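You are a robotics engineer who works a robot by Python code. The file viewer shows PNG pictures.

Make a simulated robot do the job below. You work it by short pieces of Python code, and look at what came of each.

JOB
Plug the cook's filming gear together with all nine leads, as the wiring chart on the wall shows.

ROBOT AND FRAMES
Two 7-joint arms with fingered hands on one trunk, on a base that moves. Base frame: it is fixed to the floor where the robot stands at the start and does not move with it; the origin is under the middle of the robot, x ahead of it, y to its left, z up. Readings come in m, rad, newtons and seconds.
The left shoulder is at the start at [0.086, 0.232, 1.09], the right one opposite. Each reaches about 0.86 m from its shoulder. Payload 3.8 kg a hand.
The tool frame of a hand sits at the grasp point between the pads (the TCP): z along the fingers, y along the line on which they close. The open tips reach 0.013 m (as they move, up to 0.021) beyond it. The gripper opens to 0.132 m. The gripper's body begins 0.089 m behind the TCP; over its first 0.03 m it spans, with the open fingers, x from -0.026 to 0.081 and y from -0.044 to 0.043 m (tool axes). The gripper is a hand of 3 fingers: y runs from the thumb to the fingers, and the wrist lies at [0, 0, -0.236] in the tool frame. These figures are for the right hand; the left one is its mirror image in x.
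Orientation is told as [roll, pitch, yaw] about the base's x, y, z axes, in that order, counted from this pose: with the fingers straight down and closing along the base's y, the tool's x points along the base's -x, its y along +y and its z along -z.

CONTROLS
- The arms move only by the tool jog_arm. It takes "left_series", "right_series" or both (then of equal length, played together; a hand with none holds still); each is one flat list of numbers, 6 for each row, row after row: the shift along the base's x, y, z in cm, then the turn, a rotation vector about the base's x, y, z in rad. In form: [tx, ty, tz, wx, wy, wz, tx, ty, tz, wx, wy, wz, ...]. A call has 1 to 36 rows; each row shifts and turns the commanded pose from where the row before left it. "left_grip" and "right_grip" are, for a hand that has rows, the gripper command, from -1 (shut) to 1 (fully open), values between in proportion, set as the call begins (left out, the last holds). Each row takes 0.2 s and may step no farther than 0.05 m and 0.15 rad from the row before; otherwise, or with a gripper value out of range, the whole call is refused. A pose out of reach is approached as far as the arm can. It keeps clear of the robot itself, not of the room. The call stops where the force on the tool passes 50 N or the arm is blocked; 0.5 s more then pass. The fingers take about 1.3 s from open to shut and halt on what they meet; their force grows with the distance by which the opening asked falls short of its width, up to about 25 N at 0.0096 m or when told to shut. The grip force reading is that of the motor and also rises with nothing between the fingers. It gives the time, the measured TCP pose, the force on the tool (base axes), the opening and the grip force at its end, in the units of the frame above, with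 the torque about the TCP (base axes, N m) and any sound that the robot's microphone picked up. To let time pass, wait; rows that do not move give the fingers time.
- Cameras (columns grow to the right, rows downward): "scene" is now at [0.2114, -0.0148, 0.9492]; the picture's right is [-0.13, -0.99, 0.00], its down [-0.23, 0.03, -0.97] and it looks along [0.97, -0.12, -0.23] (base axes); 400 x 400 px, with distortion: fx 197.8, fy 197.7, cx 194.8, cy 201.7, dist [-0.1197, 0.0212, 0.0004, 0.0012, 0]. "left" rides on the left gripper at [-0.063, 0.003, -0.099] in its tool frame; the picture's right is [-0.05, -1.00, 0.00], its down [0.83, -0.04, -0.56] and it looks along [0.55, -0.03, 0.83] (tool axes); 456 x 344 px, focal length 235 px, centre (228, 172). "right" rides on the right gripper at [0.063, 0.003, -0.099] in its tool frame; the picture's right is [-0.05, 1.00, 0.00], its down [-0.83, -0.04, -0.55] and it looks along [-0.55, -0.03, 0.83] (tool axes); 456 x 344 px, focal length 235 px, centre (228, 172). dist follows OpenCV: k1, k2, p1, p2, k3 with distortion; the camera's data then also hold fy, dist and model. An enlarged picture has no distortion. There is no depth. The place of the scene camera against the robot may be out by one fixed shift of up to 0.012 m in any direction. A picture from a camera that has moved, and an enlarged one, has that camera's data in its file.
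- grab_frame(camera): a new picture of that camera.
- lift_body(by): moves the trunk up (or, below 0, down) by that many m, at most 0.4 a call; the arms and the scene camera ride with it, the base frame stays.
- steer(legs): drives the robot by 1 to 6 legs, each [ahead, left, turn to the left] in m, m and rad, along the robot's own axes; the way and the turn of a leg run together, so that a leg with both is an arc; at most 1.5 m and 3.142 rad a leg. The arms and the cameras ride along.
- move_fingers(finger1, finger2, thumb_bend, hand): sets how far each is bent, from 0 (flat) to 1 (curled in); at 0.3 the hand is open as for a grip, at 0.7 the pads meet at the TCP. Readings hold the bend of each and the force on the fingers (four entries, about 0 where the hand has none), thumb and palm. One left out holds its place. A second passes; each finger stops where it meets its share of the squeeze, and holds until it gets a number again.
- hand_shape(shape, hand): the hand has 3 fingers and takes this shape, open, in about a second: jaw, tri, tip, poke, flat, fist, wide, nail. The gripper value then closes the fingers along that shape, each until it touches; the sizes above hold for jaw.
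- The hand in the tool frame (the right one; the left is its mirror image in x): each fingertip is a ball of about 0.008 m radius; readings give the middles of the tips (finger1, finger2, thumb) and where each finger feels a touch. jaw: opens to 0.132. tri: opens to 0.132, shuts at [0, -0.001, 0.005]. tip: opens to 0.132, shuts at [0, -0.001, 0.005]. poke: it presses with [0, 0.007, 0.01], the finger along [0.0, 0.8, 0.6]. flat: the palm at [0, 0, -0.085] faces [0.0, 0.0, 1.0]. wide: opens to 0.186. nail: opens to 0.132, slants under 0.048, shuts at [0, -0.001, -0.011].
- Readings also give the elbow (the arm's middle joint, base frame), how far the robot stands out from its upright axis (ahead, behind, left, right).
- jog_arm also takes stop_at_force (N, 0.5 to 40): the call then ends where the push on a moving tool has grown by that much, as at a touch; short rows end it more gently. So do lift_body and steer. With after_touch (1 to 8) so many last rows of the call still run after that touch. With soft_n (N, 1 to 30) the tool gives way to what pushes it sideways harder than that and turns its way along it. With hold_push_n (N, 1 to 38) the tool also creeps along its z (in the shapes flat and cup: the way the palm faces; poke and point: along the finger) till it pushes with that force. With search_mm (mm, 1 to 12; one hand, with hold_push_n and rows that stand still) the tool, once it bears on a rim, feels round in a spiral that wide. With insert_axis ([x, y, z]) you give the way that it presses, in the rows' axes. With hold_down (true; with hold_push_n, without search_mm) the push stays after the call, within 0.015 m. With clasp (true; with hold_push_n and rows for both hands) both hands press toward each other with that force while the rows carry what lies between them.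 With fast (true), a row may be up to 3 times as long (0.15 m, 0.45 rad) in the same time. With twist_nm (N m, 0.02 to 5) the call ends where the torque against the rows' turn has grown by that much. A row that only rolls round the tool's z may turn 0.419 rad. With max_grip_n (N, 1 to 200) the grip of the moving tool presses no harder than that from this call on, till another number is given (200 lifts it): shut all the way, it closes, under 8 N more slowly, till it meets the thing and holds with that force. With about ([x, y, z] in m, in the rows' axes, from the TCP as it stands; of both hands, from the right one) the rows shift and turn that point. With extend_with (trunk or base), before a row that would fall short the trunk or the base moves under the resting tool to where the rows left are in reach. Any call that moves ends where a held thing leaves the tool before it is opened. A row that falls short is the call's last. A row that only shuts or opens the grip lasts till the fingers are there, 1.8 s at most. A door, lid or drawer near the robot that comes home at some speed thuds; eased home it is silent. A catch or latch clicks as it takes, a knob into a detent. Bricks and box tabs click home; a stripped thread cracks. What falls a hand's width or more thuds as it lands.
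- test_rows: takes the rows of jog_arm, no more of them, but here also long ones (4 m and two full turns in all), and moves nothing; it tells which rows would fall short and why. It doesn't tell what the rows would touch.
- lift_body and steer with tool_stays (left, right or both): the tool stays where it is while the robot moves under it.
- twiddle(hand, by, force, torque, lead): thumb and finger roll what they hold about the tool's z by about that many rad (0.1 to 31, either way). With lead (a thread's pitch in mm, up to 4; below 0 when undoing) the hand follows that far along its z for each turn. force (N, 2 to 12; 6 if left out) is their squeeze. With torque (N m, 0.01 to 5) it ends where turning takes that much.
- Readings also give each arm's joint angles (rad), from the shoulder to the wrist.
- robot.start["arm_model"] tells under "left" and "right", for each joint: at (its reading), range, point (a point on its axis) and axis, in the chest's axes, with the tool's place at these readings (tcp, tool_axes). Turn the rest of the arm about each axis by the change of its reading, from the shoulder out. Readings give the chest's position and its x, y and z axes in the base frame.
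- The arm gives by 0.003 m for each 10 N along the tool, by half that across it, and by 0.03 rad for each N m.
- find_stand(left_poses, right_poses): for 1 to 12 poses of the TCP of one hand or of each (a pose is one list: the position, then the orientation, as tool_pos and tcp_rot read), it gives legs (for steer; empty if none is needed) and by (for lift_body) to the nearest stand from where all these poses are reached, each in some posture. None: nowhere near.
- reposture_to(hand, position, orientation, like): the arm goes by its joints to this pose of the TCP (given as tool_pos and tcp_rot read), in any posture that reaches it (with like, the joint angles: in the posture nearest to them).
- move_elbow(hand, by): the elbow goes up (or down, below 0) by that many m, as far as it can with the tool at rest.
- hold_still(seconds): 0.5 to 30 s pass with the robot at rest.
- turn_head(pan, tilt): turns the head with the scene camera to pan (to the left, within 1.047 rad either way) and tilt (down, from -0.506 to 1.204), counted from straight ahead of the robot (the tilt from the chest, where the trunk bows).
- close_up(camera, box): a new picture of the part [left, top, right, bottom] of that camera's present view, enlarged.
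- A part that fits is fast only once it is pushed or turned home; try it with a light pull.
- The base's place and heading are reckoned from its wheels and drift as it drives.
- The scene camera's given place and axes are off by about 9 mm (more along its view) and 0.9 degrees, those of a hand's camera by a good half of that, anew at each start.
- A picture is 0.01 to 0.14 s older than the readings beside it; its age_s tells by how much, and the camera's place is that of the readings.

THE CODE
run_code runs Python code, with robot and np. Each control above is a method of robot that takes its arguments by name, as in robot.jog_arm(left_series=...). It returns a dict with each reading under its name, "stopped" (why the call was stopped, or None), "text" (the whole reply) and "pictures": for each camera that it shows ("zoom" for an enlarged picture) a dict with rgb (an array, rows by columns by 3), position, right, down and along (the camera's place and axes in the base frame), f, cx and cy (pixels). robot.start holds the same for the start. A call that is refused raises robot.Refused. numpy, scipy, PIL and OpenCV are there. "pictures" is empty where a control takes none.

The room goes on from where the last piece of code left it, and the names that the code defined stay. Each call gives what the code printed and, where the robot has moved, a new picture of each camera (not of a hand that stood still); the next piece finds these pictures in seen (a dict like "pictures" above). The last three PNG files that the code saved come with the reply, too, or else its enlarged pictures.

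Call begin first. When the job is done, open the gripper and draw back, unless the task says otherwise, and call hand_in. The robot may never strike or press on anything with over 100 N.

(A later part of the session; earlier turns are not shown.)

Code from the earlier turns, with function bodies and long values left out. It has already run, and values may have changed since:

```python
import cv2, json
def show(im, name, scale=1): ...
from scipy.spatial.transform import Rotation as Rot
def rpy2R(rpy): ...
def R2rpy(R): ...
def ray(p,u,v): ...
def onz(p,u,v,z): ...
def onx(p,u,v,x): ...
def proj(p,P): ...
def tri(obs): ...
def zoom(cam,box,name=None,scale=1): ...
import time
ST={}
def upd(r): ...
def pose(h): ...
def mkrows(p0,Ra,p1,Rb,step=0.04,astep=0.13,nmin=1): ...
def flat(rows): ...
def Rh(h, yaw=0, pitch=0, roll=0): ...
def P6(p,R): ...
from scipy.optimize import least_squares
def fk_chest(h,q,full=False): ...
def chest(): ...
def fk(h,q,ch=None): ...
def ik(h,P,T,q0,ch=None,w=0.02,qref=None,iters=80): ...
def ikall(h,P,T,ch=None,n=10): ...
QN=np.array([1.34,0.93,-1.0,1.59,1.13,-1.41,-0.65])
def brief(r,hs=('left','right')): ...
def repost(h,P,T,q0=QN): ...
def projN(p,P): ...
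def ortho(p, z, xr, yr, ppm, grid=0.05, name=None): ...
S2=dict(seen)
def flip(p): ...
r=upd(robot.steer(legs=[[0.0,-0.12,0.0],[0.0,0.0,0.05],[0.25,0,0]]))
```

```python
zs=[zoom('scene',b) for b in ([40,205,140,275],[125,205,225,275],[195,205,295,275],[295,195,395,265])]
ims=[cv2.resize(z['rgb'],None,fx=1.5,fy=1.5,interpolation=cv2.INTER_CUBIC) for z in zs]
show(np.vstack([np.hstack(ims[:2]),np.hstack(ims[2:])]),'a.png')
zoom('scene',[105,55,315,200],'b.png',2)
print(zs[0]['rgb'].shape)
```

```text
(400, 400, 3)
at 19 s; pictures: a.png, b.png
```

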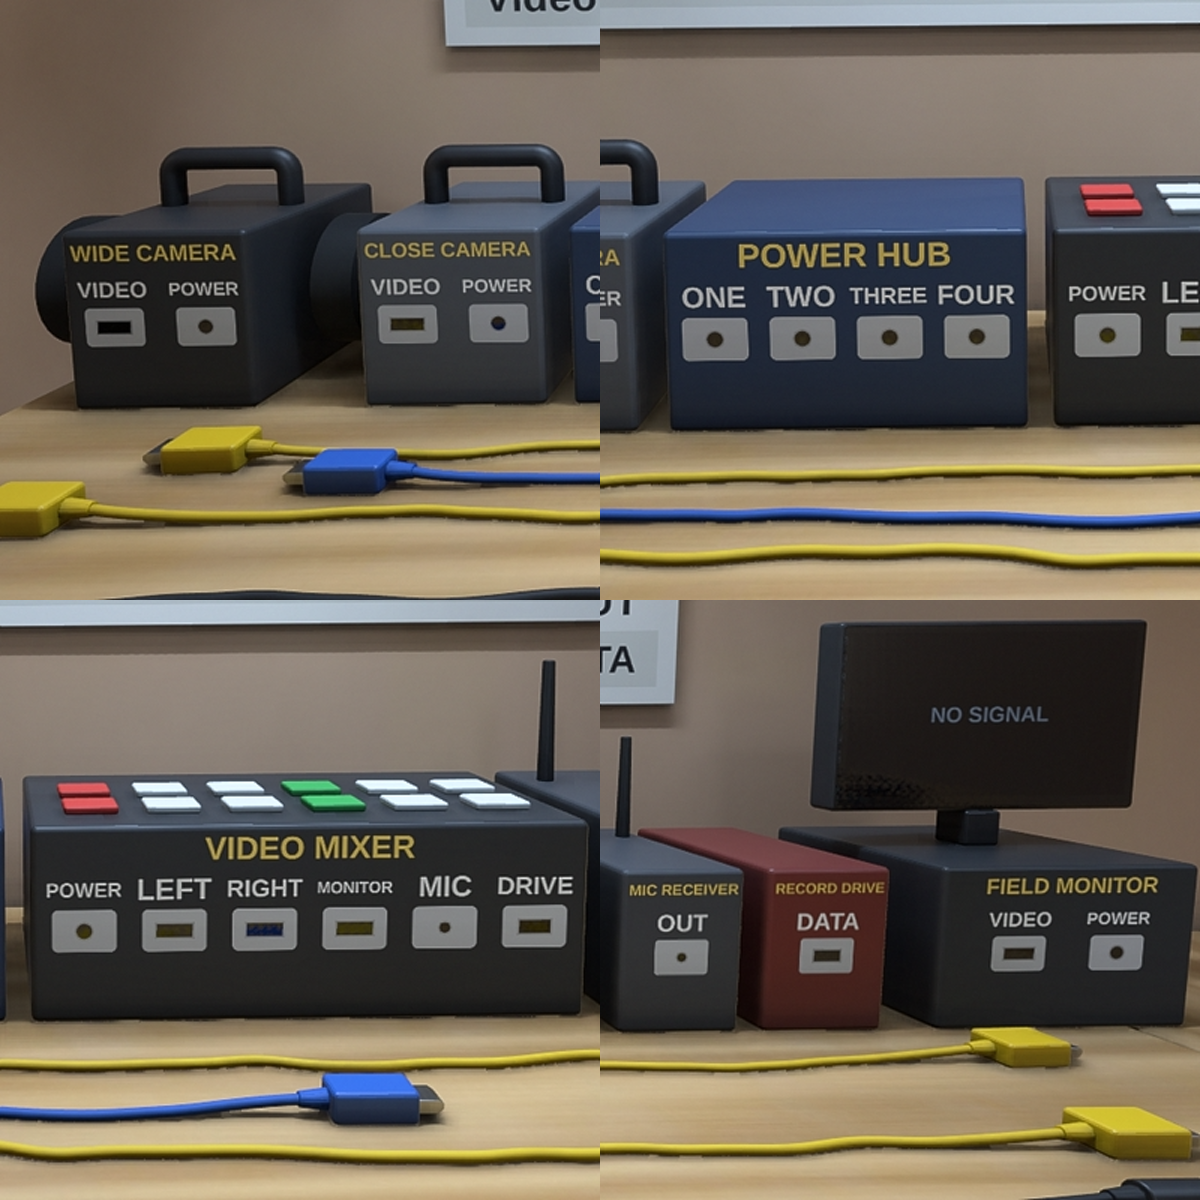

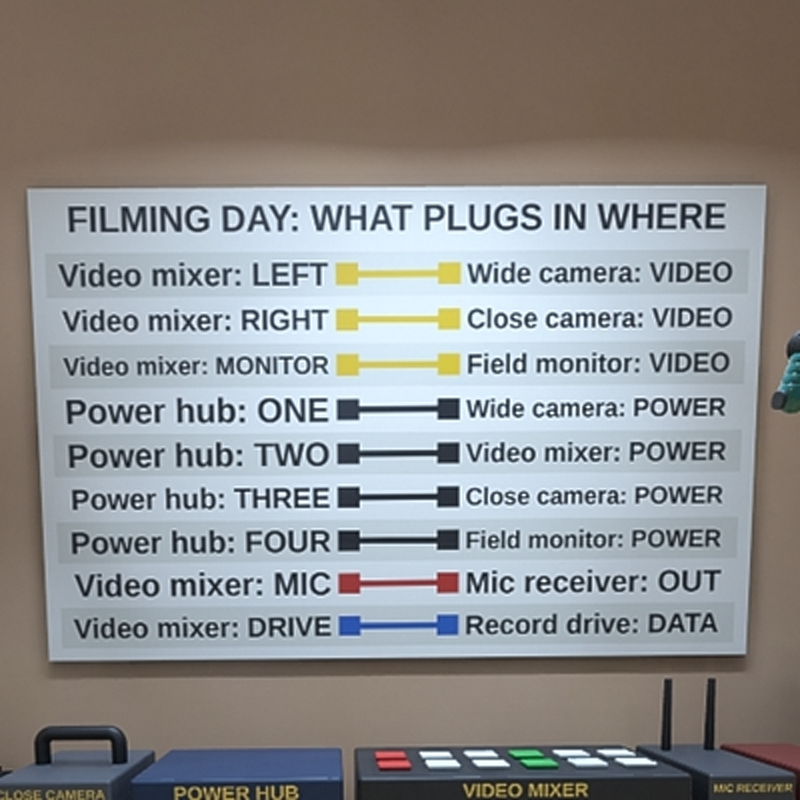

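```python
def jog(h,rows,grip=None,**kw):
    out=None
    for i in range(0,len(rows),36):
        a={h+'_series':flat(rows[i:i+36])}
        if grip is not None: a[h+'_grip']=float(grip)
        out=upd(robot.jog_arm(**a,**kw))
        if out['stopped']: break
    return out
def move(h,P=None,T=None,grip=None,step=0.04,astep=0.13,nmin=1,fix=0,**kw):
    p0,T0=pose(h)
    P=p0 if P is None else np.asarray(P,float);T=T0 if T is None else T
    r=jog(h,mkrows(p0,T0,P,T,step,astep,nmin),grip,**kw)
    if r['stopped']: print('STOPPED',r['stopped'])
    for i in range(fix):
        p0,T0=pose(h)
        if r['stopped'] or (np.linalg.norm(p0-P)<0.0005 and Rot.from_matrix(T@T0.T).magnitude()<0.005): break
        r=jog(h,mkrows(p0,T0,P,T)+[[0]*6])
    p0,T0=pose(h)
    if np.linalg.norm(p0-P)>0.004 or Rot.from_matrix(T@T0.T).magnitude()>0.03: print('off target',P-p0,Rot.from_matrix(T@T0.T).as_rotvec(),r['text'][:300])
    return r
def gval(gap): return float(np.clip(gap/0.132*2-1,-1,1))
def grip(h,gap,n=1,**kw): return jog(h,[[0]*6]*n,gval(gap) if gap>0 else -1,**kw)
r=move('right',[0.72,-0.13,1.08],Rh('right',0.047,0.0),grip=gval(0.014))
brief(r,['right']);print(r['right_fingertips'],r['right_bend'])
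ims=[]
def zat(cam,P,half,name=None,scale=1,p=None):
    p=p or robot.grab_frame(camera=cam)['pictures'][cam]
    u,v=proj(p,P);H,W=p['rgb'].shape[:2];hw=half*W/H
    u=np.clip(u,hw,W-hw);v=np.clip(v,half,H-half)
    return zoom(cam,[u-hw,v-half,u+hw,v+half],name,scale)
for sh in ['jaw','tri','tip','nail']:
    r=upd(robot.hand_shape(shape=sh,hand='right'))
    r=grip('right',0.014)
    print(sh,r['right_finger_gap'],r['right_fingertips'],r['right_bend'])
    ims.append(zat('scene',pose('right')[0]+[0,0,0.035],50)['rgb'])
show(np.hstack(ims),'a.png')
print(r['text'])
```

```text
t=21.5 stopped=None
 right pos [0.719, -0.1302, 1.0805] rot [-0.006, 0.002, 0.05] F [-0.5, 0.4, -1.0] M [0.02, 0.03, -0.01] gap 0.0235 gf 5.3 q [1.8, 0.7, -1.14, 1.5, 1.73, -1.76, -0.36]
[[0.0126, 0.0186, 0.0056], [-0.0119, 0.0178, 0.0055], [-0.0002, -0.0254, 0.0051]] [0.64, 0.64, 0.61]
jaw 0.0142 [[0.012, 0.0141, 0.0051], [-0.0123, 0.0139, 0.0055], [-0.0006, -0.017, 0.0039]] [0.66, 0.66, 0.66]
tri 0.0113 [[0.012, 0.012, 0.0051], [-0.0123, 0.0123, 0.0047], [0.0007, -0.0146, 0.0041]] [0.67, 0.67, 0.66]
tip 0.0145 [[0.0124, 0.0144, 0.0052], [-0.0114, 0.0133, 0.0045], [-0.0008, -0.0146, 0.004]] [0.67, 0.67, 0.65]
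nail 0.0145 [[0.012, 0.0128, -0.0121], [-0.0118, 0.0131, -0.0125], [0.0002, -0.0156, -0.0135]] [0.72, 0.72, 0.55]
time_s: 37.2
left_tool_pos: [0.7815, 0.1716, 1.2001]
left_tcp_rot: [0.0, 0.3, -3.092]
left_force: [-0.7, -0.8, 0.4]
left_mean force: [0.06, 0.01, -0.01]
left_moment: [0.0, 0.0, 0.02]
left_finger_gap: 0.1319
left_gripper_force: 0.0
left_shape: jaw
left_bend: [0.3, 0.3, 0.3]
left_finger forces: [0.0, 0.0, 0.1, 0.0, 0.0, 0.0]
left_fingertips: [[-0.0116, 0.074, 0.0052], [0.0119, 0.0738, 0.0058], [-0.0003, -0.0748, 0.0038]]
left_joint angles: [1.686, 1.04, -0.745, 1.44, 1.44, -1.941, -0.841]
left_elbow: [0.5153, 0.3224, 1.2605]
right_tool_pos: [0.7192, -0.1303, 1.0805]
right_tcp_rot: [-0.004, 0.0, 0.05]
right_force: [0.1, -0.5, -0.8]
right_mean force: [-0.07, -0.06, 0.13]
right_moment: [0.01, -0.01, 0.0]
right_finger_gap: 0.0145
right_gripper_force: 0.0
right_shape: nail
right_bend: [0.72, 0.72, 0.55]
right_finger forces: [0.0, 0.0, 0.0, 0.0, 0.0, 0.0]
right_fingertips: [[0.012, 0.0128, -0.0121], [-0.0118, 0.0131, -0.0125], [0.0002, -0.0156, -0.0135]]
right_joint angles: [1.803, 0.702, -1.141, 1.496, 1.731, -1.763, -0.363]
right_elbow: [0.6026, -0.3945, 1.2543]
right joints allow a turn about the tool's z of: [3.84, -2.618]
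trunk travel left (down, up): [-0.474, 0.007]
robot x, y, heading: [0.2456, -0.1033, 0.047]
stands out: [0.573, 0.28, 0.493, 0.374]
chest position: [0.2343, -0.1074, 1.1781]
chest axes: [[0.986, 0.0507, -0.1591], [-0.0514, 0.9987, 0.0], [0.1589, 0.0082, 0.9873]]
head pan, tilt: [-0.002, 0.101]
at 37 s; pictures: scene, right, a.png
```

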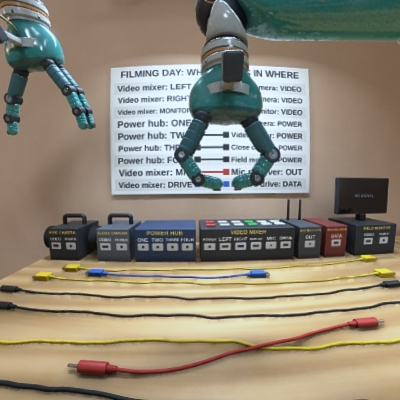

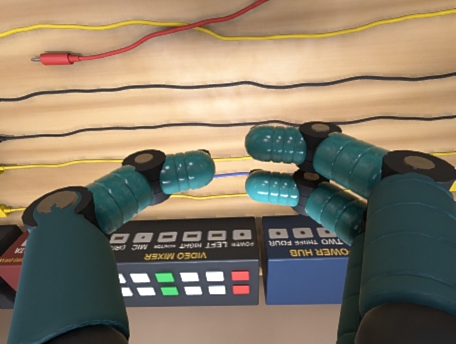

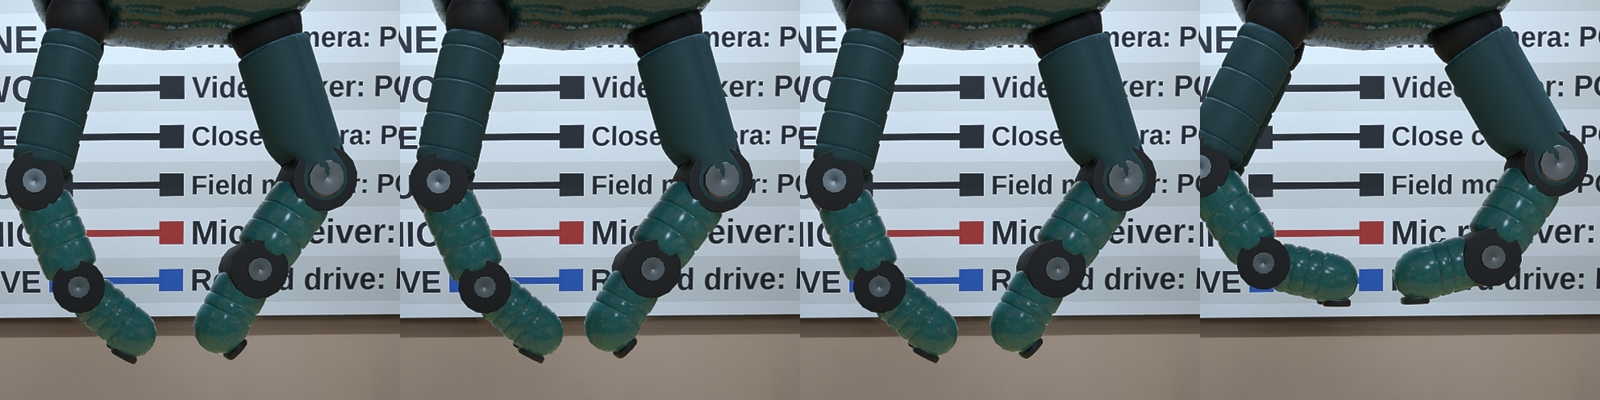

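```python
YAW=0.047
r=upd(robot.hand_shape(shape='jaw',hand='right'))
r=move('right',[0.80,-0.2,1.02],Rh('right',YAW,0.3),grip=1)
r=move('left',[0.80,0.14,1.02],Rh('left',YAW,0.3),grip=1)
brief(r)
def grab(c): return robot.grab_frame(camera=c)['pictures'][c]
pr,pl,ps=grab('right'),grab('left'),grab('scene')
show(flip(pr),'a.png',2);show(flip(pl),'b.png',2)
```

```text
t=40.8 stopped=None
 left pos [0.7999, 0.1397, 1.0208] rot [-0.002, 0.3, -3.092] F [-0.2, 0.0, 0.1] M [0.0, 0.04, 0.01] gap 0.1319 gf 0.0 q [1.44, 1.02, -0.96, 1.62, 1.33, -1.58, -0.7]
 right pos [0.8005, -0.199, 1.02] rot [0.004, -0.3, 0.047] F [0.3, 0.8, -0.3] M [0.04, -0.02, -0.03] gap 0.131 gf 0.1 q [1.66, 0.89, -1.22, 1.64, 1.4, -1.49, -0.45]
at 41 s; pictures: scene, right, left, a.png, b.png
```

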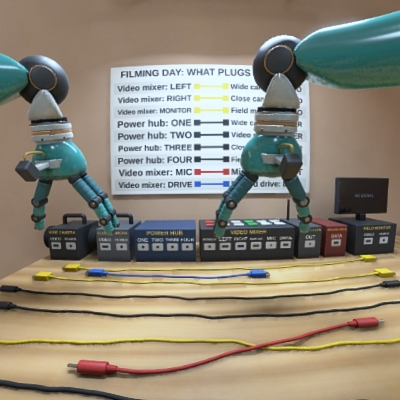

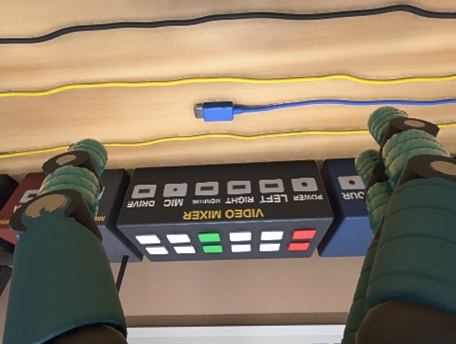

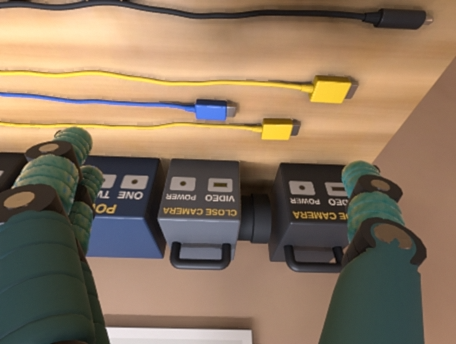

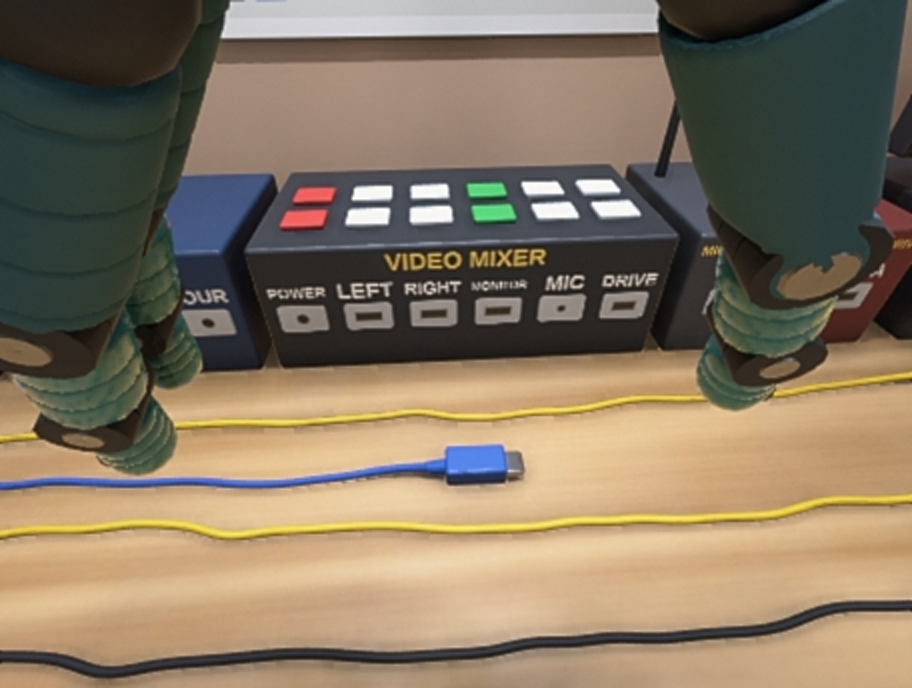

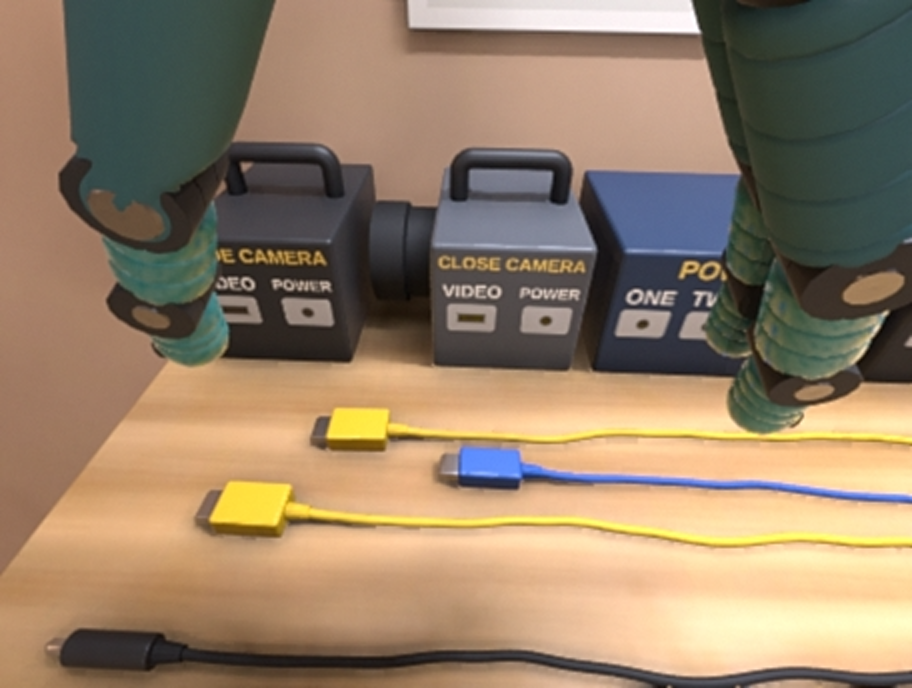

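```python
def unflip(u,v,s=2,W=456,H=344): return (W-1-((u+0.5)/s-0.5), H-1-((v+0.5)/s-0.5))
# scene zoom mosaics (1.5x, 600 px tiles)
sz={'WV':(0,114,327),'WP':(0,206,326),'CV':(0,408,325),'CP':(0,498,323),
'H1':(1,114,339),'H2':(1,202,338),'H3':(1,289,337),'H4':(1,376,336),
'MP':(2,84,331),'ML':(2,174,331),'MR':(2,264,330),'MM':(2,354,329),'MC':(2,444,328),'MD':(2,535,327),
'RO':(3,81,357),'DD':(3,226,355),'FV':(3,418,353),'FP':(3,516,352)}
hr={'H4':(208,323),'MP':(305,319),'ML':(370,317),'MR':(434,314),'MM':(498,311),'MC':(561,308),'MD':(623,305)}
hl={'WP':(308,312),'CV':(472,317),'CP':(545,321),'H1':(643,324)}
for k in hr:
    i,u,v=sz[k];print(k,tri([(zs[i],u/1.5,v/1.5),(pr,*unflip(*hr[k]))]))
for k in hl:
    i,u,v=sz[k];print(k,tri([(zs[i],u/1.5,v/1.5),(pl,*unflip(*hl[k]))]))
def onplane(p,u,v,P0,n):
    o,d=ray(p,u,v);return o+d*((np.asarray(P0)-o)@n)/(d@n)
print({a:b for a,b in pr.items() if a!='rgb'},pose('right'))
```

```text
H4 (array([ 0.9316, -0.0545,  0.9367]), [0.0012480938502718512, 0.0012480938502722496])
MP (array([ 0.9351, -0.1094,  0.9364]), [0.0019243347735728763, 0.0019243347735727735])
ML (array([ 0.935 , -0.1474,  0.9371]), [0.002039302575648462, 0.002039302575648476])
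MR (array([ 0.9344, -0.1848,  0.9387]), [0.001891432769618028, 0.0018914327696180672])
MM (array([ 0.9334, -0.2216,  0.9404]), [0.001714256525280632, 0.0017142565252806056])
MC (array([ 0.9318, -0.2574,  0.9425]), [0.0012437089155475948, 0.00124370891554793])
MD (array([ 0.9303, -0.2925,  0.9443]), [0.00029773746686051396, 0.00029773746686069156])
WP (array([0.9126, 0.2351, 0.9396]), [0.005724247836448081, 0.005724247836448364])
CV (array([0.9141, 0.1422, 0.9422]), [0.005517160193248542, 0.005517160193248414])
CP (array([0.9157, 0.1021, 0.9426]), [0.004533224458581912, 0.00453322445858185])
H1 (array([0.9183, 0.0496, 0.9433]), [0.004309640980839688, 0.00430964098083985])
{'position': array([ 0.7126, -0.2009,  1.0956]), 'right': array([0.0012, 0.9998, 0.019 ]), 'down': array([ 0.6299, -0.0154,  0.7765]), 'along': array([ 0.7767,  0.0111, -0.6298]), 'f': 234.8, 'cx': 228.0, 'cy': 172.0, 'age_s': 0.023} (array([ 0.8005, -0.199 ,  1.02  ]), array([[-0.9543, -0.0482,  0.295 ],
       [-0.0449,  0.9988,  0.0179],
       [-0.2955,  0.0038, -0.9553]]))
at 41 s; pictures: none, as the robot has not moved
```

```python
NX=np.array([np.cos(YAW),np.sin(YAW),0]);NY=np.array([-np.sin(YAW),np.cos(YAW),0]);NZ=np.array([0,0,1.])
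SK={}
for k,(i,u,v) in sz.items(): SK[k]=onplane(zs[i],u/1.5,v/1.5,[0.932,-0.185,0.94],NX)
for k in SK: print(k,SK[k])
def rect(p,C,ex,ey,w,h,ppm=10000):
    # picture right=ex, picture down=ey
    a=(np.arange(int(w*ppm))-(int(w*ppm)-1)/2)/ppm;b=(np.arange(int(h*ppm))-(int(h*ppm)-1)/2)/ppm
    P=np.asarray(C)+a[None,:,None]*ex+b[:,None,None]*ey
    u,v=projN(p,P)
    return cv2.remap(np.ascontiguousarray(p['rgb']),(u-PO).astype(np.float32),(v-PO).astype(np.float32),cv2.INTER_LINEAR)
PO=0.5  # pixel centres at +0.5
def plate(p,C,dbg=None):
    ppm=6000
    im=rect(p,C,-NY,-NZ,0.06,0.05,ppm)
    g=cv2.GaussianBlur(im.min(2).astype(np.float32),(0,0),1.2)
    t,_=cv2.threshold(g.astype(np.uint8),0,255,cv2.THRESH_OTSU)
    best=None
    for tt in [t,0.8*t,1.2*t,0.6*t]:
        m=(g>tt).astype(np.uint8)
        cs,_=cv2.findContours(m,cv2.RETR_EXTERNAL,cv2.CHAIN_APPROX_NONE)
        for c in cs:
            (cx,cy),(w,h),an=cv2.minAreaRect(c)
            if w<h:w,h=h,w
            A=cv2.contourArea(c)
            if not(0.023<w/ppm<0.031 and 0.015<h/ppm<0.022 and A>0.9*w*h):continue
            M=cv2.moments(c);cx,cy=M['m10']/M['m00'],M['m01']/M['m00']
            d=np.array([cx-(im.shape[1]-1)/2,cy-(im.shape[0]-1)/2])/ppm
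            if best is None or np.linalg.norm(d)<np.linalg.norm(best[0]):best=(d,w/ppm,h/ppm)
        if best:break
    if dbg is not None:dbg.append(im)
    if best is None:return None
    d=best[0];return np.asarray(C)-NY*d[0]-NZ*d[1],best[1],best[2]
def zpt(cam,p,P,half_m=0.035):
    u,v=proj(p,P);H,W=p['rgb'].shape[:2]
    dist=(np.asarray(P)-p['position'])@p['along']
    hh=max(half_m/dist*p['f'],H/12);hw=hh*W/H
    if dist<0.03 or not(10<u<W-10 and 10<v<H-10):return None
    u=np.clip(u,hw,W-hw);v=np.clip(v,hh,H-hh)
    return zoom(cam,[round(u-hw),round(v-hh),round(u+hw),round(v+hh)])
t0=time.time();dbg=[]
for k in ['H4','MP','ML','MR','MM','MC','MD']:
    z=zpt('right',pr,SK[k]);print(k,plate(z,SK[k],dbg),plate(pr,SK[k]))
print(time.time()-t0)
show(np.hstack(dbg[:5]),'a.png')
```

```text
WV [0.91   0.2835 0.9355]
WP [0.912 0.241 0.936]
CV [0.9163 0.1478 0.9366]
CP [0.9183 0.1063 0.9376]
H1 [0.9208 0.0528 0.9383]
H2 [0.9225 0.0168 0.9388]
H3 [ 0.9242 -0.0188  0.9393]
H4 [ 0.9259 -0.0544  0.9397]
MP [ 0.9284 -0.108   0.9402]
ML [ 0.9301 -0.1454  0.9403]
MR [ 0.9319 -0.1827  0.9407]
MM [ 0.9336 -0.2201  0.9412]
MC [ 0.9354 -0.2574  0.9417]
MD [ 0.9372 -0.2951  0.9421]
RO [ 0.9401 -0.3582  0.9434]
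DD [ 0.9435 -0.4302  0.9445]
FV [ 0.948  -0.5254  0.9456]
FP [ 0.9503 -0.574   0.9462]
H4 (array([ 0.9261, -0.0591,  0.9406]), 0.026166661580403646, 0.017833330790201822) (array([ 0.9261, -0.0589,  0.9406]), 0.02689336140950521, 0.018762035369873045)
MP (array([ 0.9286, -0.1117,  0.9405]), 0.026833333333333334, 0.017833333333333333) (array([ 0.9285, -0.1115,  0.9405]), 0.027166666666666665, 0.019)
ML (array([ 0.9303, -0.1488,  0.9404]), 0.026579388936360675, 0.017777095794677733) (array([ 0.9303, -0.1488,  0.9405]), 0.027106218973795573, 0.01869784164428711)
MR (array([ 0.932 , -0.1857,  0.9404]), 0.02666666666666667, 0.0175) (array([ 0.932 , -0.1857,  0.9404]), 0.026899927775065103, 0.018877432505289712)
MM (array([ 0.9338, -0.2223,  0.9403]), 0.026333333333333334, 0.017666666666666667) (array([ 0.9338, -0.2223,  0.9403]), 0.026463658650716145, 0.018825338999430338)
MC (array([ 0.9355, -0.2588,  0.9402]), 0.026166666666666668, 0.0175) (array([ 0.9355, -0.2588,  0.9403]), 0.02666666666666667, 0.0185)
MD (array([ 0.9372, -0.295 ,  0.9402]), 0.026, 0.0175) (array([ 0.9372, -0.2952,  0.9402]), 0.0265, 0.018833333333333334)
3.899801731109619
at 41 s; pictures: a.png
```

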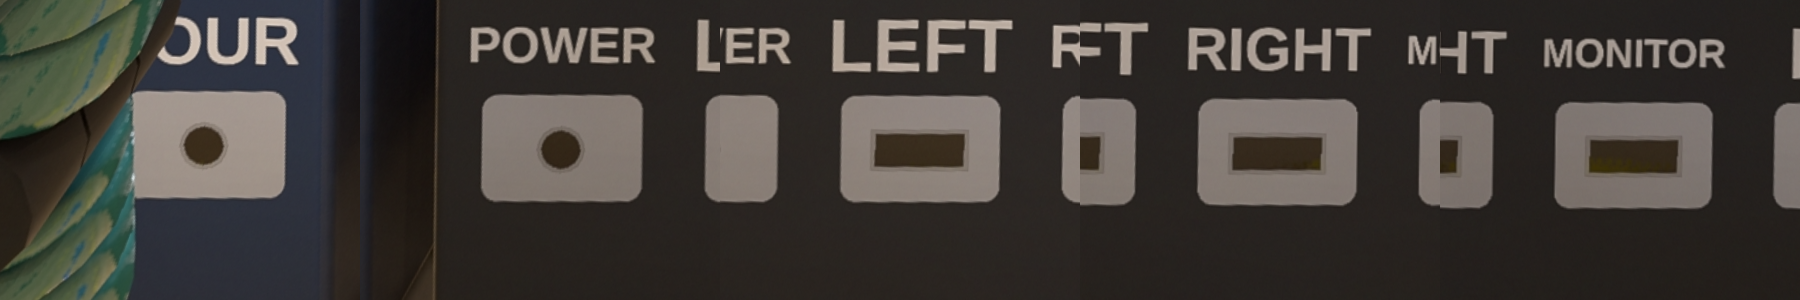

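```python
VIEWS=[]
def addview(h):
    r=robot.grab_frame(camera=h);p=r['pictures'][h]
    obs={}
    for k in SK:
        u,v=proj(p,SK[k])
        if not(15<u<441 and 12<v<332) or (SK[k]-p['position'])@p['along']<0.05:continue
        d=plate(p,SK[k])
        if d is not None and np.linalg.norm(d[0]-SK[k])<0.013:obs[k]=proj(p,d[0])
    VIEWS.append(dict(h=h,p=p,pose=pose(h),obs=obs));print(h,pose(h)[0],list(obs))
def okpose(h,P,T):
    q,e,m=ik(h,P,T,ST[h+'_joint angles'],qref=ST[h+'_joint angles']);return e<0.001
addview('right');addview('left')
plist=[([0.80,-0.30,1.0],0,0.5,0),([0.80,-0.45,1.0],0,0.4,0),([0.78,-0.52,1.02],-0.3,0.5,0),([0.80,-0.50,1.0],0.5,0.4,0),
([0.82,-0.38,1.04],0.0,0.1,0.25),([0.82,-0.33,1.0],-0.6,0.3,0),([0.84,-0.30,1.0],0.6,0.4,0),([0.86,-0.25,1.0],0,0.45,0),([0.72,-0.25,1.0],0,0.6,-0.25),([0.80,-0.15,1.02],0.5,0.2,0),([0.82,-0.15,1.0],-0.4,0.4,0),([0.80,-0.35,1.05],0,0.3,0)]
for P,y,pi,ro in plist:
    T=Rh('right',YAW+y,pi,ro)
    if not okpose('right',P,T):print('skip',P);continue
    r=move('right',P,T)
    if r['stopped']:break
    addview('right')
```

```text
right [ 0.8005 -0.199   1.02  ] ['H4', 'MP', 'ML', 'MR', 'MM', 'MC', 'MD']
left [0.7999 0.1397 1.0208] ['CV', 'CP', 'H1']
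right [ 0.8014 -0.2997  0.9986] ['MR', 'MM', 'MC', 'MD', 'RO']
right [ 0.7994 -0.4508  1.0017] ['RO', 'DD', 'FV', 'FP']
right [ 0.7796 -0.52    1.0175] ['DD', 'FV', 'FP']
right [ 0.7995 -0.4984  1.0028] ['MR']
right [ 0.8205 -0.3802  1.0382] ['MM', 'MC', 'MD', 'RO', 'DD']
right [ 0.8197 -0.3294  1.0014] ['MD', 'RO', 'DD', 'FV']
right [ 0.8392 -0.3018  0.9989] ['H3', 'H4', 'MP', 'ML', 'MR', 'MM', 'MC', 'MD']
right [ 0.8613 -0.2489  0.9998] ['ML', 'MR', 'MM', 'MC', 'MD']
right [ 0.7185 -0.2504  1.002 ] ['ML', 'MR', 'MM', 'MC', 'MD', 'RO', 'DD']
right [ 0.801  -0.1492  1.0181] ['CP', 'H1', 'H2', 'H3', 'H4', 'MP', 'ML', 'MR']
right [ 0.8211 -0.1514  0.9979] ['MP', 'ML', 'MR', 'MM', 'MC', 'MD', 'RO']
right [ 0.7981 -0.3506  1.0496] ['MM', 'MC', 'MD', 'RO', 'DD']
at 60 s; pictures: scene, right
```

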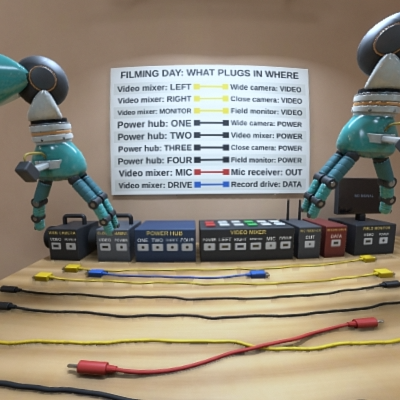

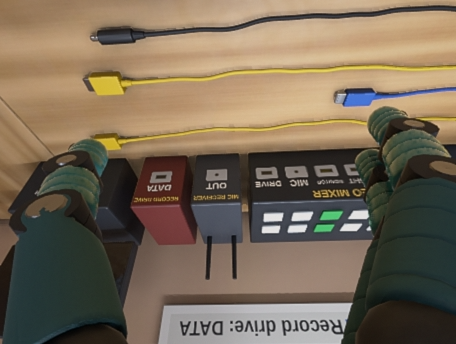

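```python
plist=[([0.79,0.24,1.0],0,0.5,0),([0.77,0.28,1.02],0.3,0.5,0),([0.79,0.24,1.0],-0.5,0.4,0),
([0.81,0.14,1.04],0.0,0.1,-0.25),([0.81,0.12,1.0],0.6,0.3,0),([0.82,0.08,1.0],-0.6,0.4,0),([0.84,0.03,1.0],0,0.45,0),([0.72,0.05,1.0],0,0.6,0.25),([0.80,-0.05,1.02],-0.5,0.2,0),([0.82,-0.08,1.0],0.4,0.4,0),([0.83,-0.10,1.0],0.0,0.4,0),([0.78,0.14,1.05],0,0.3,0)]
for P,y,pi,ro in plist:
    T=Rh('left',YAW+y,pi,ro)
    if not okpose('left',P,T):print('skip',P);continue
    r=move('left',P,T)
    if r['stopped']:break
    addview('left')
```

```text
left [0.7901 0.2405 1.001 ] ['WV', 'WP', 'CV']
left [0.7695 0.2804 1.0198] ['WV', 'WP']
left [0.7899 0.2382 0.9992] ['WV', 'WP', 'CV', 'CP', 'H1', 'H2', 'H3']
left [0.8086 0.1416 1.0396] ['CP', 'H1', 'H2', 'H3']
left [0.8102 0.1187 1.0014] ['WP', 'CV', 'CP']
left [0.8205 0.0805 0.9984] ['CV', 'CP', 'H1', 'H2', 'H3', 'H4', 'MP', 'ML', 'MR']
left [0.8402 0.0296 1.0003] ['H1', 'H2', 'H3', 'H4']
left [0.7197 0.0496 1.0012] ['CP', 'H1', 'H2', 'H3']
left [ 0.8003 -0.0486  1.0195] ['H3', 'H4', 'MP', 'ML', 'MR', 'MM', 'MC', 'MD']
left [ 0.821  -0.0825  1.0001] ['H4', 'MP']
left [ 0.8301 -0.0989  1.0004] ['MP', 'ML', 'MR']
left [0.7795 0.1406 1.0483] ['CV', 'CP', 'H1', 'H2']
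at 78 s; pictures: scene, left
```

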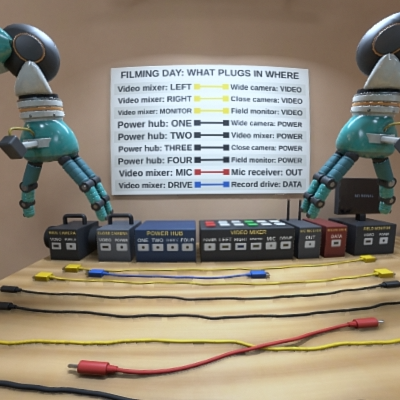

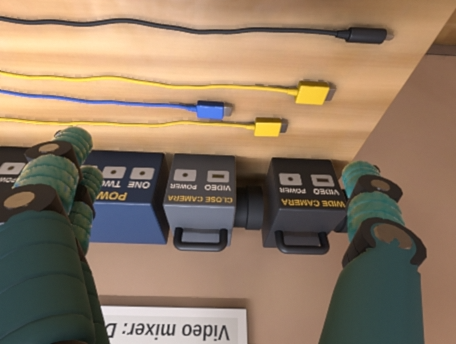

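```python
def camR(p): return np.stack([p['right'],p['down'],p['along']],1)
for h in ['right','left']:
    A=[];B=[]
    for V in VIEWS:
        if V['h']!=h:continue
        P,T=V['pose'];A.append(T.T@(V['p']['position']-P));B.append(Rot.from_matrix(T.T@camR(V['p'])).as_rotvec())
    print(h,np.mean(A,0),np.std(A,0),np.mean(B,0),np.std(B,0))
def corr(p,c):
    R=camR(p);q=dict(p);q['position']=p['position']+R@c[:3];R2=R@Rot.from_rotvec(c[3:6]).as_matrix()
    q['right'],q['down'],q['along']=R2.T
    if len(c)>6:
        q['f']=p['f']*(1+c[6])
        if 'fy' in p:q['fy']=p['fy']*(1+c[6])
    return q
keys=list(SK)
def resid(x,pv=True):
    cal={'right':x[:7],'left':x[7:14]};S=x[14:14+54].reshape(18,3);o=[]
    for i,V in enumerate(VIEWS):
        e=x[68+6*i:74+6*i]
        q=corr(corr(V['p'],cal[V['h']]),e)
        if V['obs']:
            ii=[keys.index(k) for k in V['obs']]
            u,v=projN(q,S[ii]);ob=np.array(list(V['obs'].values()))
            o+=list((u-ob[:,0])/0.2)+list((v-ob[:,1])/0.2)
        o+=list(e[:3]/0.0003)+list(e[3:]/0.0015)
    for c in cal.values():o+=list(c[:3]/0.005)+list(c[3:6]/0.01)+[c[6]/0.003]
    return np.array(o)
x0=np.r_[np.zeros(14),np.array([SK[k] for k in keys]).ravel(),np.zeros(6*len(VIEWS))]
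sol=least_squares(resid,x0,x_scale=0.001,loss='soft_l1')
x=sol.x;print(np.sqrt(np.mean(sol.fun**2)))
cov=np.linalg.inv(sol.jac.T@sol.jac);sd=np.sqrt(np.diag(cov))
print(x[:7],sd[:7]);print(x[7:14],sd[7:14])
SB=x[14:68].reshape(18,3)
for k,s,e in zip(keys,SB,sd[14:68].reshape(18,3)):print(k,s,e,round(s@NX,4),round(s@NY,4))
print(np.std(x[68:].reshape(-1,6),0))
```

```text
right [ 0.062   0.0036 -0.099 ] [0.0005 0.0006 0.0012] [-0.4523 -0.4756  1.5709] [0.0009 0.0012 0.0013]
left [-0.0633  0.0036 -0.0985] [0.0006 0.0011 0.0007] [-0.4522  0.4766 -1.5712] [0.0021 0.0018 0.0016]
0.5215336833358122
[-0.0025  0.0053 -0.0005 -0.0014 -0.0057 -0.0126 -0.0006] [0.0007 0.0009 0.0009 0.0021 0.0018 0.0013 0.0026]
[ 0.0014 -0.0028 -0.0049  0.0009  0.0089 -0.0051  0.0002] [0.0008 0.001  0.0009 0.0024 0.0024 0.0014 0.0029]
WV [0.9114 0.2794 0.9399] [0.0018 0.0006 0.0014] 0.9235 0.2363
WP [0.914  0.2375 0.94  ] [0.0009 0.0006 0.001 ] 0.9242 0.1943
CV [0.9198 0.1448 0.9403] [0.0006 0.0006 0.0009] 0.9255 0.1014
CP [0.9222 0.1029 0.9405] [0.0005 0.0005 0.0009] 0.926 0.0595
H1 [0.9259 0.0492 0.9403] [0.0005 0.0005 0.0009] 0.9271 0.0056
H2 [0.9283 0.0133 0.9403] [0.0005 0.0005 0.0009] 0.9279 -0.0303
H3 [ 0.9307 -0.0226  0.9404] [0.0005 0.0005 0.0009] 0.9286 -0.0663
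H4 [ 0.9332 -0.0586  0.9403] [0.0004 0.0005 0.0009] 0.9294 -0.1024
MP [ 0.9367 -0.1125  0.9403] [0.0004 0.0005 0.0009] 0.9303 -0.1564
ML [ 0.9392 -0.1505  0.9403] [0.0004 0.0005 0.0009] 0.9311 -0.1944
MR [ 0.9417 -0.1883  0.9403] [0.0004 0.0005 0.0009] 0.9318 -0.2324
MM [ 0.9441 -0.2261  0.9404] [0.0005 0.0005 0.0009] 0.9324 -0.2702
MC [ 0.9467 -0.264   0.9403] [0.0005 0.0005 0.0009] 0.9333 -0.3082
MD [ 0.9492 -0.3019  0.9403] [0.0005 0.0005 0.0009] 0.934 -0.3461
RO [ 0.9535 -0.3664  0.9404] [0.0006 0.0006 0.0009] 0.9352 -0.4108
DD [ 0.9581 -0.4399  0.9407] [0.0008 0.0006 0.001 ] 0.9363 -0.4844
FV [ 0.9649 -0.5376  0.9407] [0.0011 0.0008 0.0011] 0.9386 -0.5823
FP [ 0.9691 -0.5875  0.9403] [0.003  0.0015 0.0018] 0.9404 -0.6324
[0.0002 0.0001 0.0001 0.0013 0.0021 0.0003]
at 78 s; pictures: none, as the robot has not moved
```

```python
CAL={'right':x[:7].copy(),'left':x[7:14].copy(),'scene':np.zeros(7)}
w=1/sd[14:68].reshape(18,3)[:,0]
a,b=np.polyfit(SB[:,1],SB[:,0],1,w=w);YAW=float(np.arctan(-a));print(YAW,b)
NX=np.array([np.cos(YAW),np.sin(YAW),0]);NY=np.array([-np.sin(YAW),np.cos(YAW),0])
D0=np.average(SB@NX,weights=w**2)
for k,s in zip(keys,SB): SK[k]=NX*D0+NY*(s@NY)+NZ*0.9403
SK0={k:v.copy() for k,v in SK.items()}
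print(D0,{k:round(v@NY,4) for k,v in SK.items()})
def grab(c): return corr(robot.grab_frame(camera=c)['pictures'][c],CAL[c])
def zoom(cam,box,name=None,scale=1):
    p=corr(robot.close_up(camera=cam,box=[int(b) for b in box])['pictures']['zoom'],CAL[cam])
    if name: show(p['rgb'] if cam=='scene' else flip(p),name,scale)
    return p
def zat(cam,P,half_m,p=None,name=None,scale=1):
    p=p or grab(cam)
    u,v=proj(p,P);H,W=p['rgb'].shape[:2]
    dist=(np.asarray(P)-p['position'])@p['along']
    hh=min(max(half_m/dist*p['f'],H/16),H/2);hw=hh*W/H
    u=np.clip(u,hw,W-hw);v=np.clip(v,hh,H-hh)
    return zoom(cam,[round(u-hw),round(v-hh),round(u+hw),round(v+hh)],name,scale)
def ticks(im,ppm,step=0.005):
    im=im.copy();H,W=im.shape[:2];ov=im.copy()
    for i in range(-60,61):
        u=int(round((W-1)/2+i*step*ppm));v=int(round((H-1)/2+i*step*ppm));col=(255,0,255) if i==0 else (0,255,255)
        if 0<=u<W:cv2.line(ov,(u,0),(u,H),col,1)
        if 0<=v<H:cv2.line(ov,(0,v),(W,v),col,1)
    return cv2.addWeighted(im,0.75,ov,0.25,0)
r=move('left',[0.83,0.21,0.99],Rh('left',YAW,-0.0))
r=move('left',[0.85,0.20,0.99],Rh('left',YAW,-0.0))
brief(r,['left'])
pl=grab('left');show(flip(pl),'a.png',2)
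```

```text
0.06596868071529544 0.92923710638686
0.9272158814821393 {'WV': np.float64(0.2187), 'WP': np.float64(0.1768), 'CV': np.float64(0.0839), 'CP': np.float64(0.0419), 'H1': np.float64(-0.012), 'H2': np.float64(-0.0479), 'H3': np.float64(-0.0839), 'H4': np.float64(-0.12), 'MP': np.float64(-0.174), 'ML': np.float64(-0.212), 'MR': np.float64(-0.25), 'MM': np.float64(-0.2879), 'MC': np.float64(-0.3259), 'MD': np.float64(-0.3638), 'RO': np.float64(-0.4285), 'DD': np.float64(-0.5021), 'FV': np.float64(-0.6), 'FP': np.float64(-0.6501)}
t=79.8 stopped=None
 left pos [0.8482, 0.2008, 0.9892] rot [-0.005, 0.007, -3.076] F [0.6, 0.6, 0.4] M [-0.01, 0.03, -0.05] gap 0.1319 gf 0.0 q [1.6, 0.82, -1.17, 0.87, 1.53, -1.65, -1.17]
at 80 s; pictures: scene, left, a.png
```

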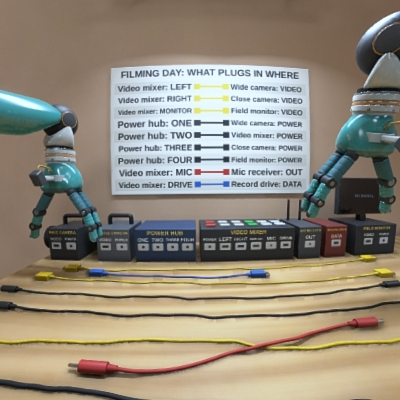

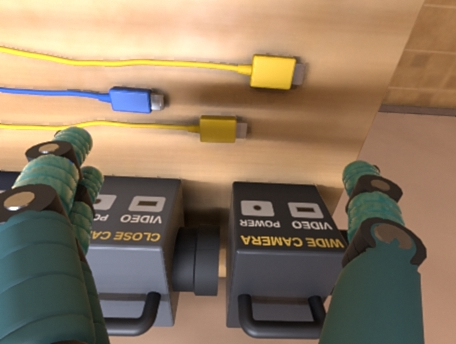

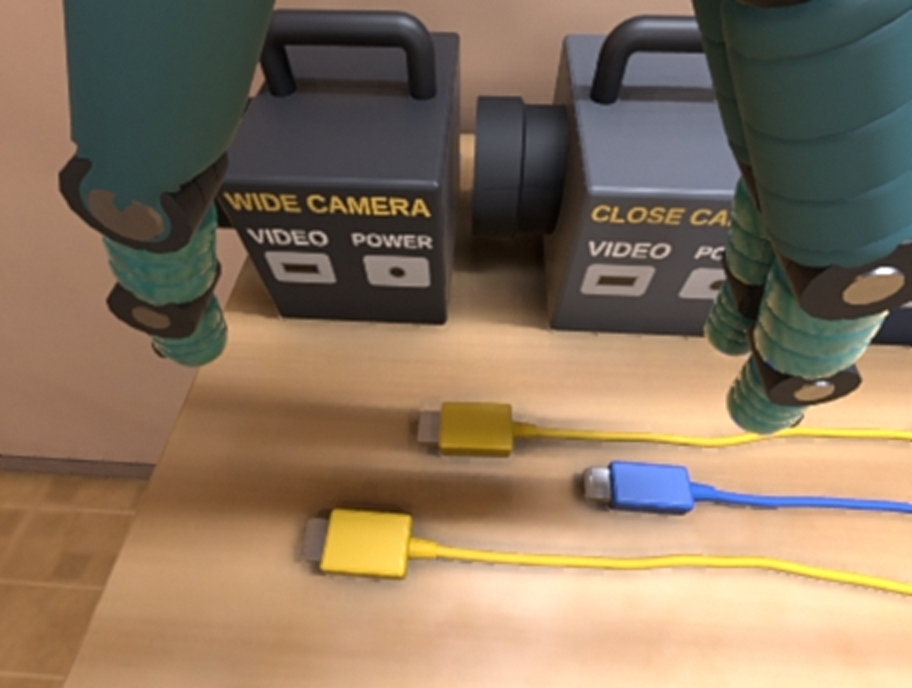

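```python
Yl=onz(pl,*unflip(366,542),0.911);Bl=onz(pl,*unflip(652,485),0.91);Y1l=onz(pl,*unflip(476,425),0.911);print(Yl,Bl,Y1l)
ims=[]
for P in [Yl,Bl]:
    z=zat('left',P,0.03,pl);ims.append(ticks(rect(z,P,-NY,-NX,0.07,0.045,10000),10000))
ps=grab('scene')
ims2=[]
for P in [Yl,Bl]:
    z=zat('scene',P,0.04,ps);ims2.append(ticks(rect(z,P,-NY,-NZ,0.07,0.045,10000),10000))
show(np.vstack([np.hstack(ims),np.hstack(ims2)]),'a.png')
r=move('left',[0.76,0.24,0.98],Rh('left',YAW,-0.0))
pl2=grab('left');show(flip(pl2),'b.png',2)
```

```text
[0.8109 0.231  0.911 ] [0.8447 0.1274 0.91  ] [0.8606 0.1966 0.911 ]
at 81 s; pictures: scene, left, a.png, b.png
```

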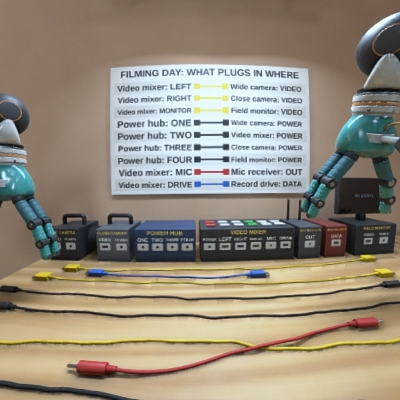

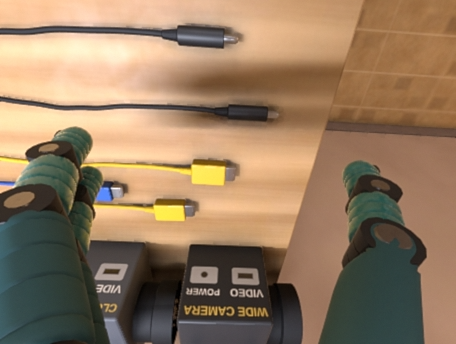

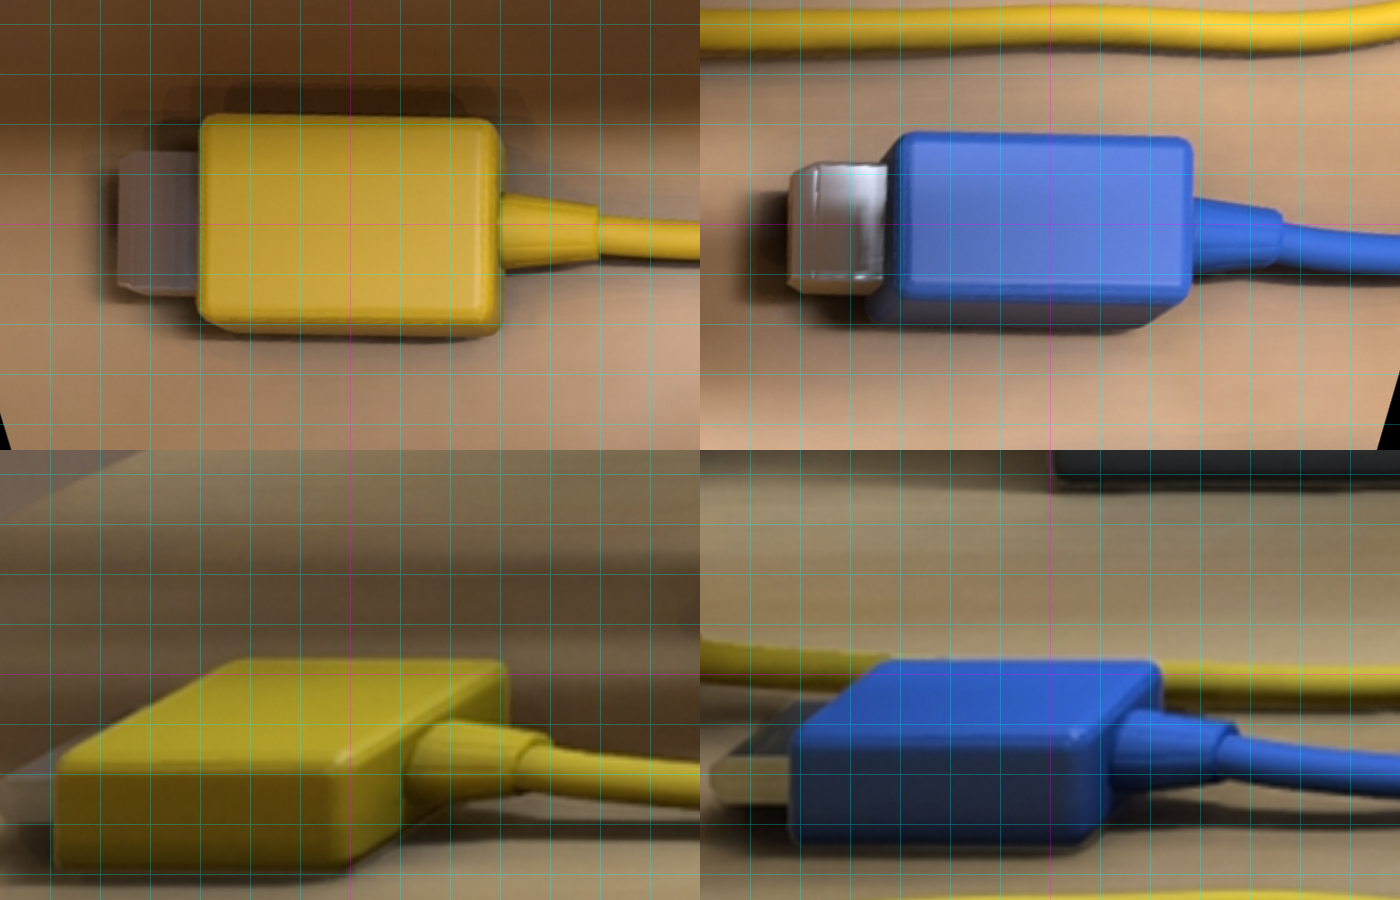

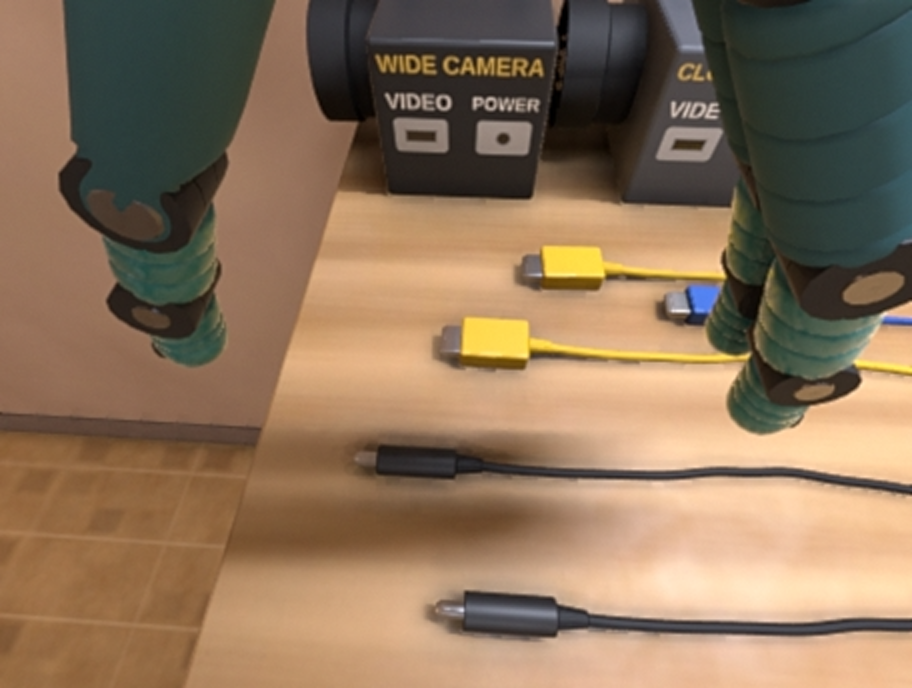

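```python
K1=onz(pl2,*unflip(510,613),0.906);print(K1)
ims=[]
z=zat('left',K1,0.03,pl2);ims.append(ticks(rect(z,K1,-NY,-NX,0.07,0.045,10000),10000))
r=move('left',[0.70,0.15,1.0],Rh('left',YAW,-0.0))
r=move('left',[0.66,0.08,1.0],Rh('left',YAW,-0.0))
pl3=grab('left');show(flip(pl3),'b.png',2)
m=(pl3['rgb'][...,0].astype(int)-pl3['rgb'][...,1]>90)&(pl3['rgb'][...,1]<110)
dt=cv2.distanceTransform(m.astype(np.uint8),cv2.DIST_L2,3);v,u=np.unravel_index(dt.argmax(),dt.shape)
K2=onz(pl3,u,v,0.9055);print(K2)
z=zat('left',K2,0.03,pl3);ims.append(ticks(rect(z,K2,-NY,-NX,0.07,0.045,10000),10000))
show(np.hstack(ims),'a.png')
r=move('left',[0.72,0.2,1.05],Rh('left',YAW,-0.0))
r=move('right',[0.72,-0.16,1.06],Rh('right',YAW-np.pi/2,0),grip=gval(0.02))
r=grip('right',0.02);brief(r,['right'])
ps=grab('scene');P,T=pose('right')
z=zat('scene',P+[0,0,0.05],0.075,ps)
show(ticks(rect(z,P+[0,0,0.05],-NY,-NZ,0.13,0.14,6000),6000),'c.png')
```

```text
[0.7059 0.2166 0.906 ]
[0.6288 0.0183 0.9055]
t=87.5 stopped=None
 right pos [0.7192, -0.16, 1.0618] rot [-0.004, -0.007, -1.512] F [-0.1, 0.2, 0.0] M [0.01, -0.03, -0.04] gap 0.0221 gf 0.1 q [1.9, 0.83, -1.39, 1.58, 1.86, -1.58, 1.14]
at 88 s; pictures: scene, right, left, b.png, a.png, c.png
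```

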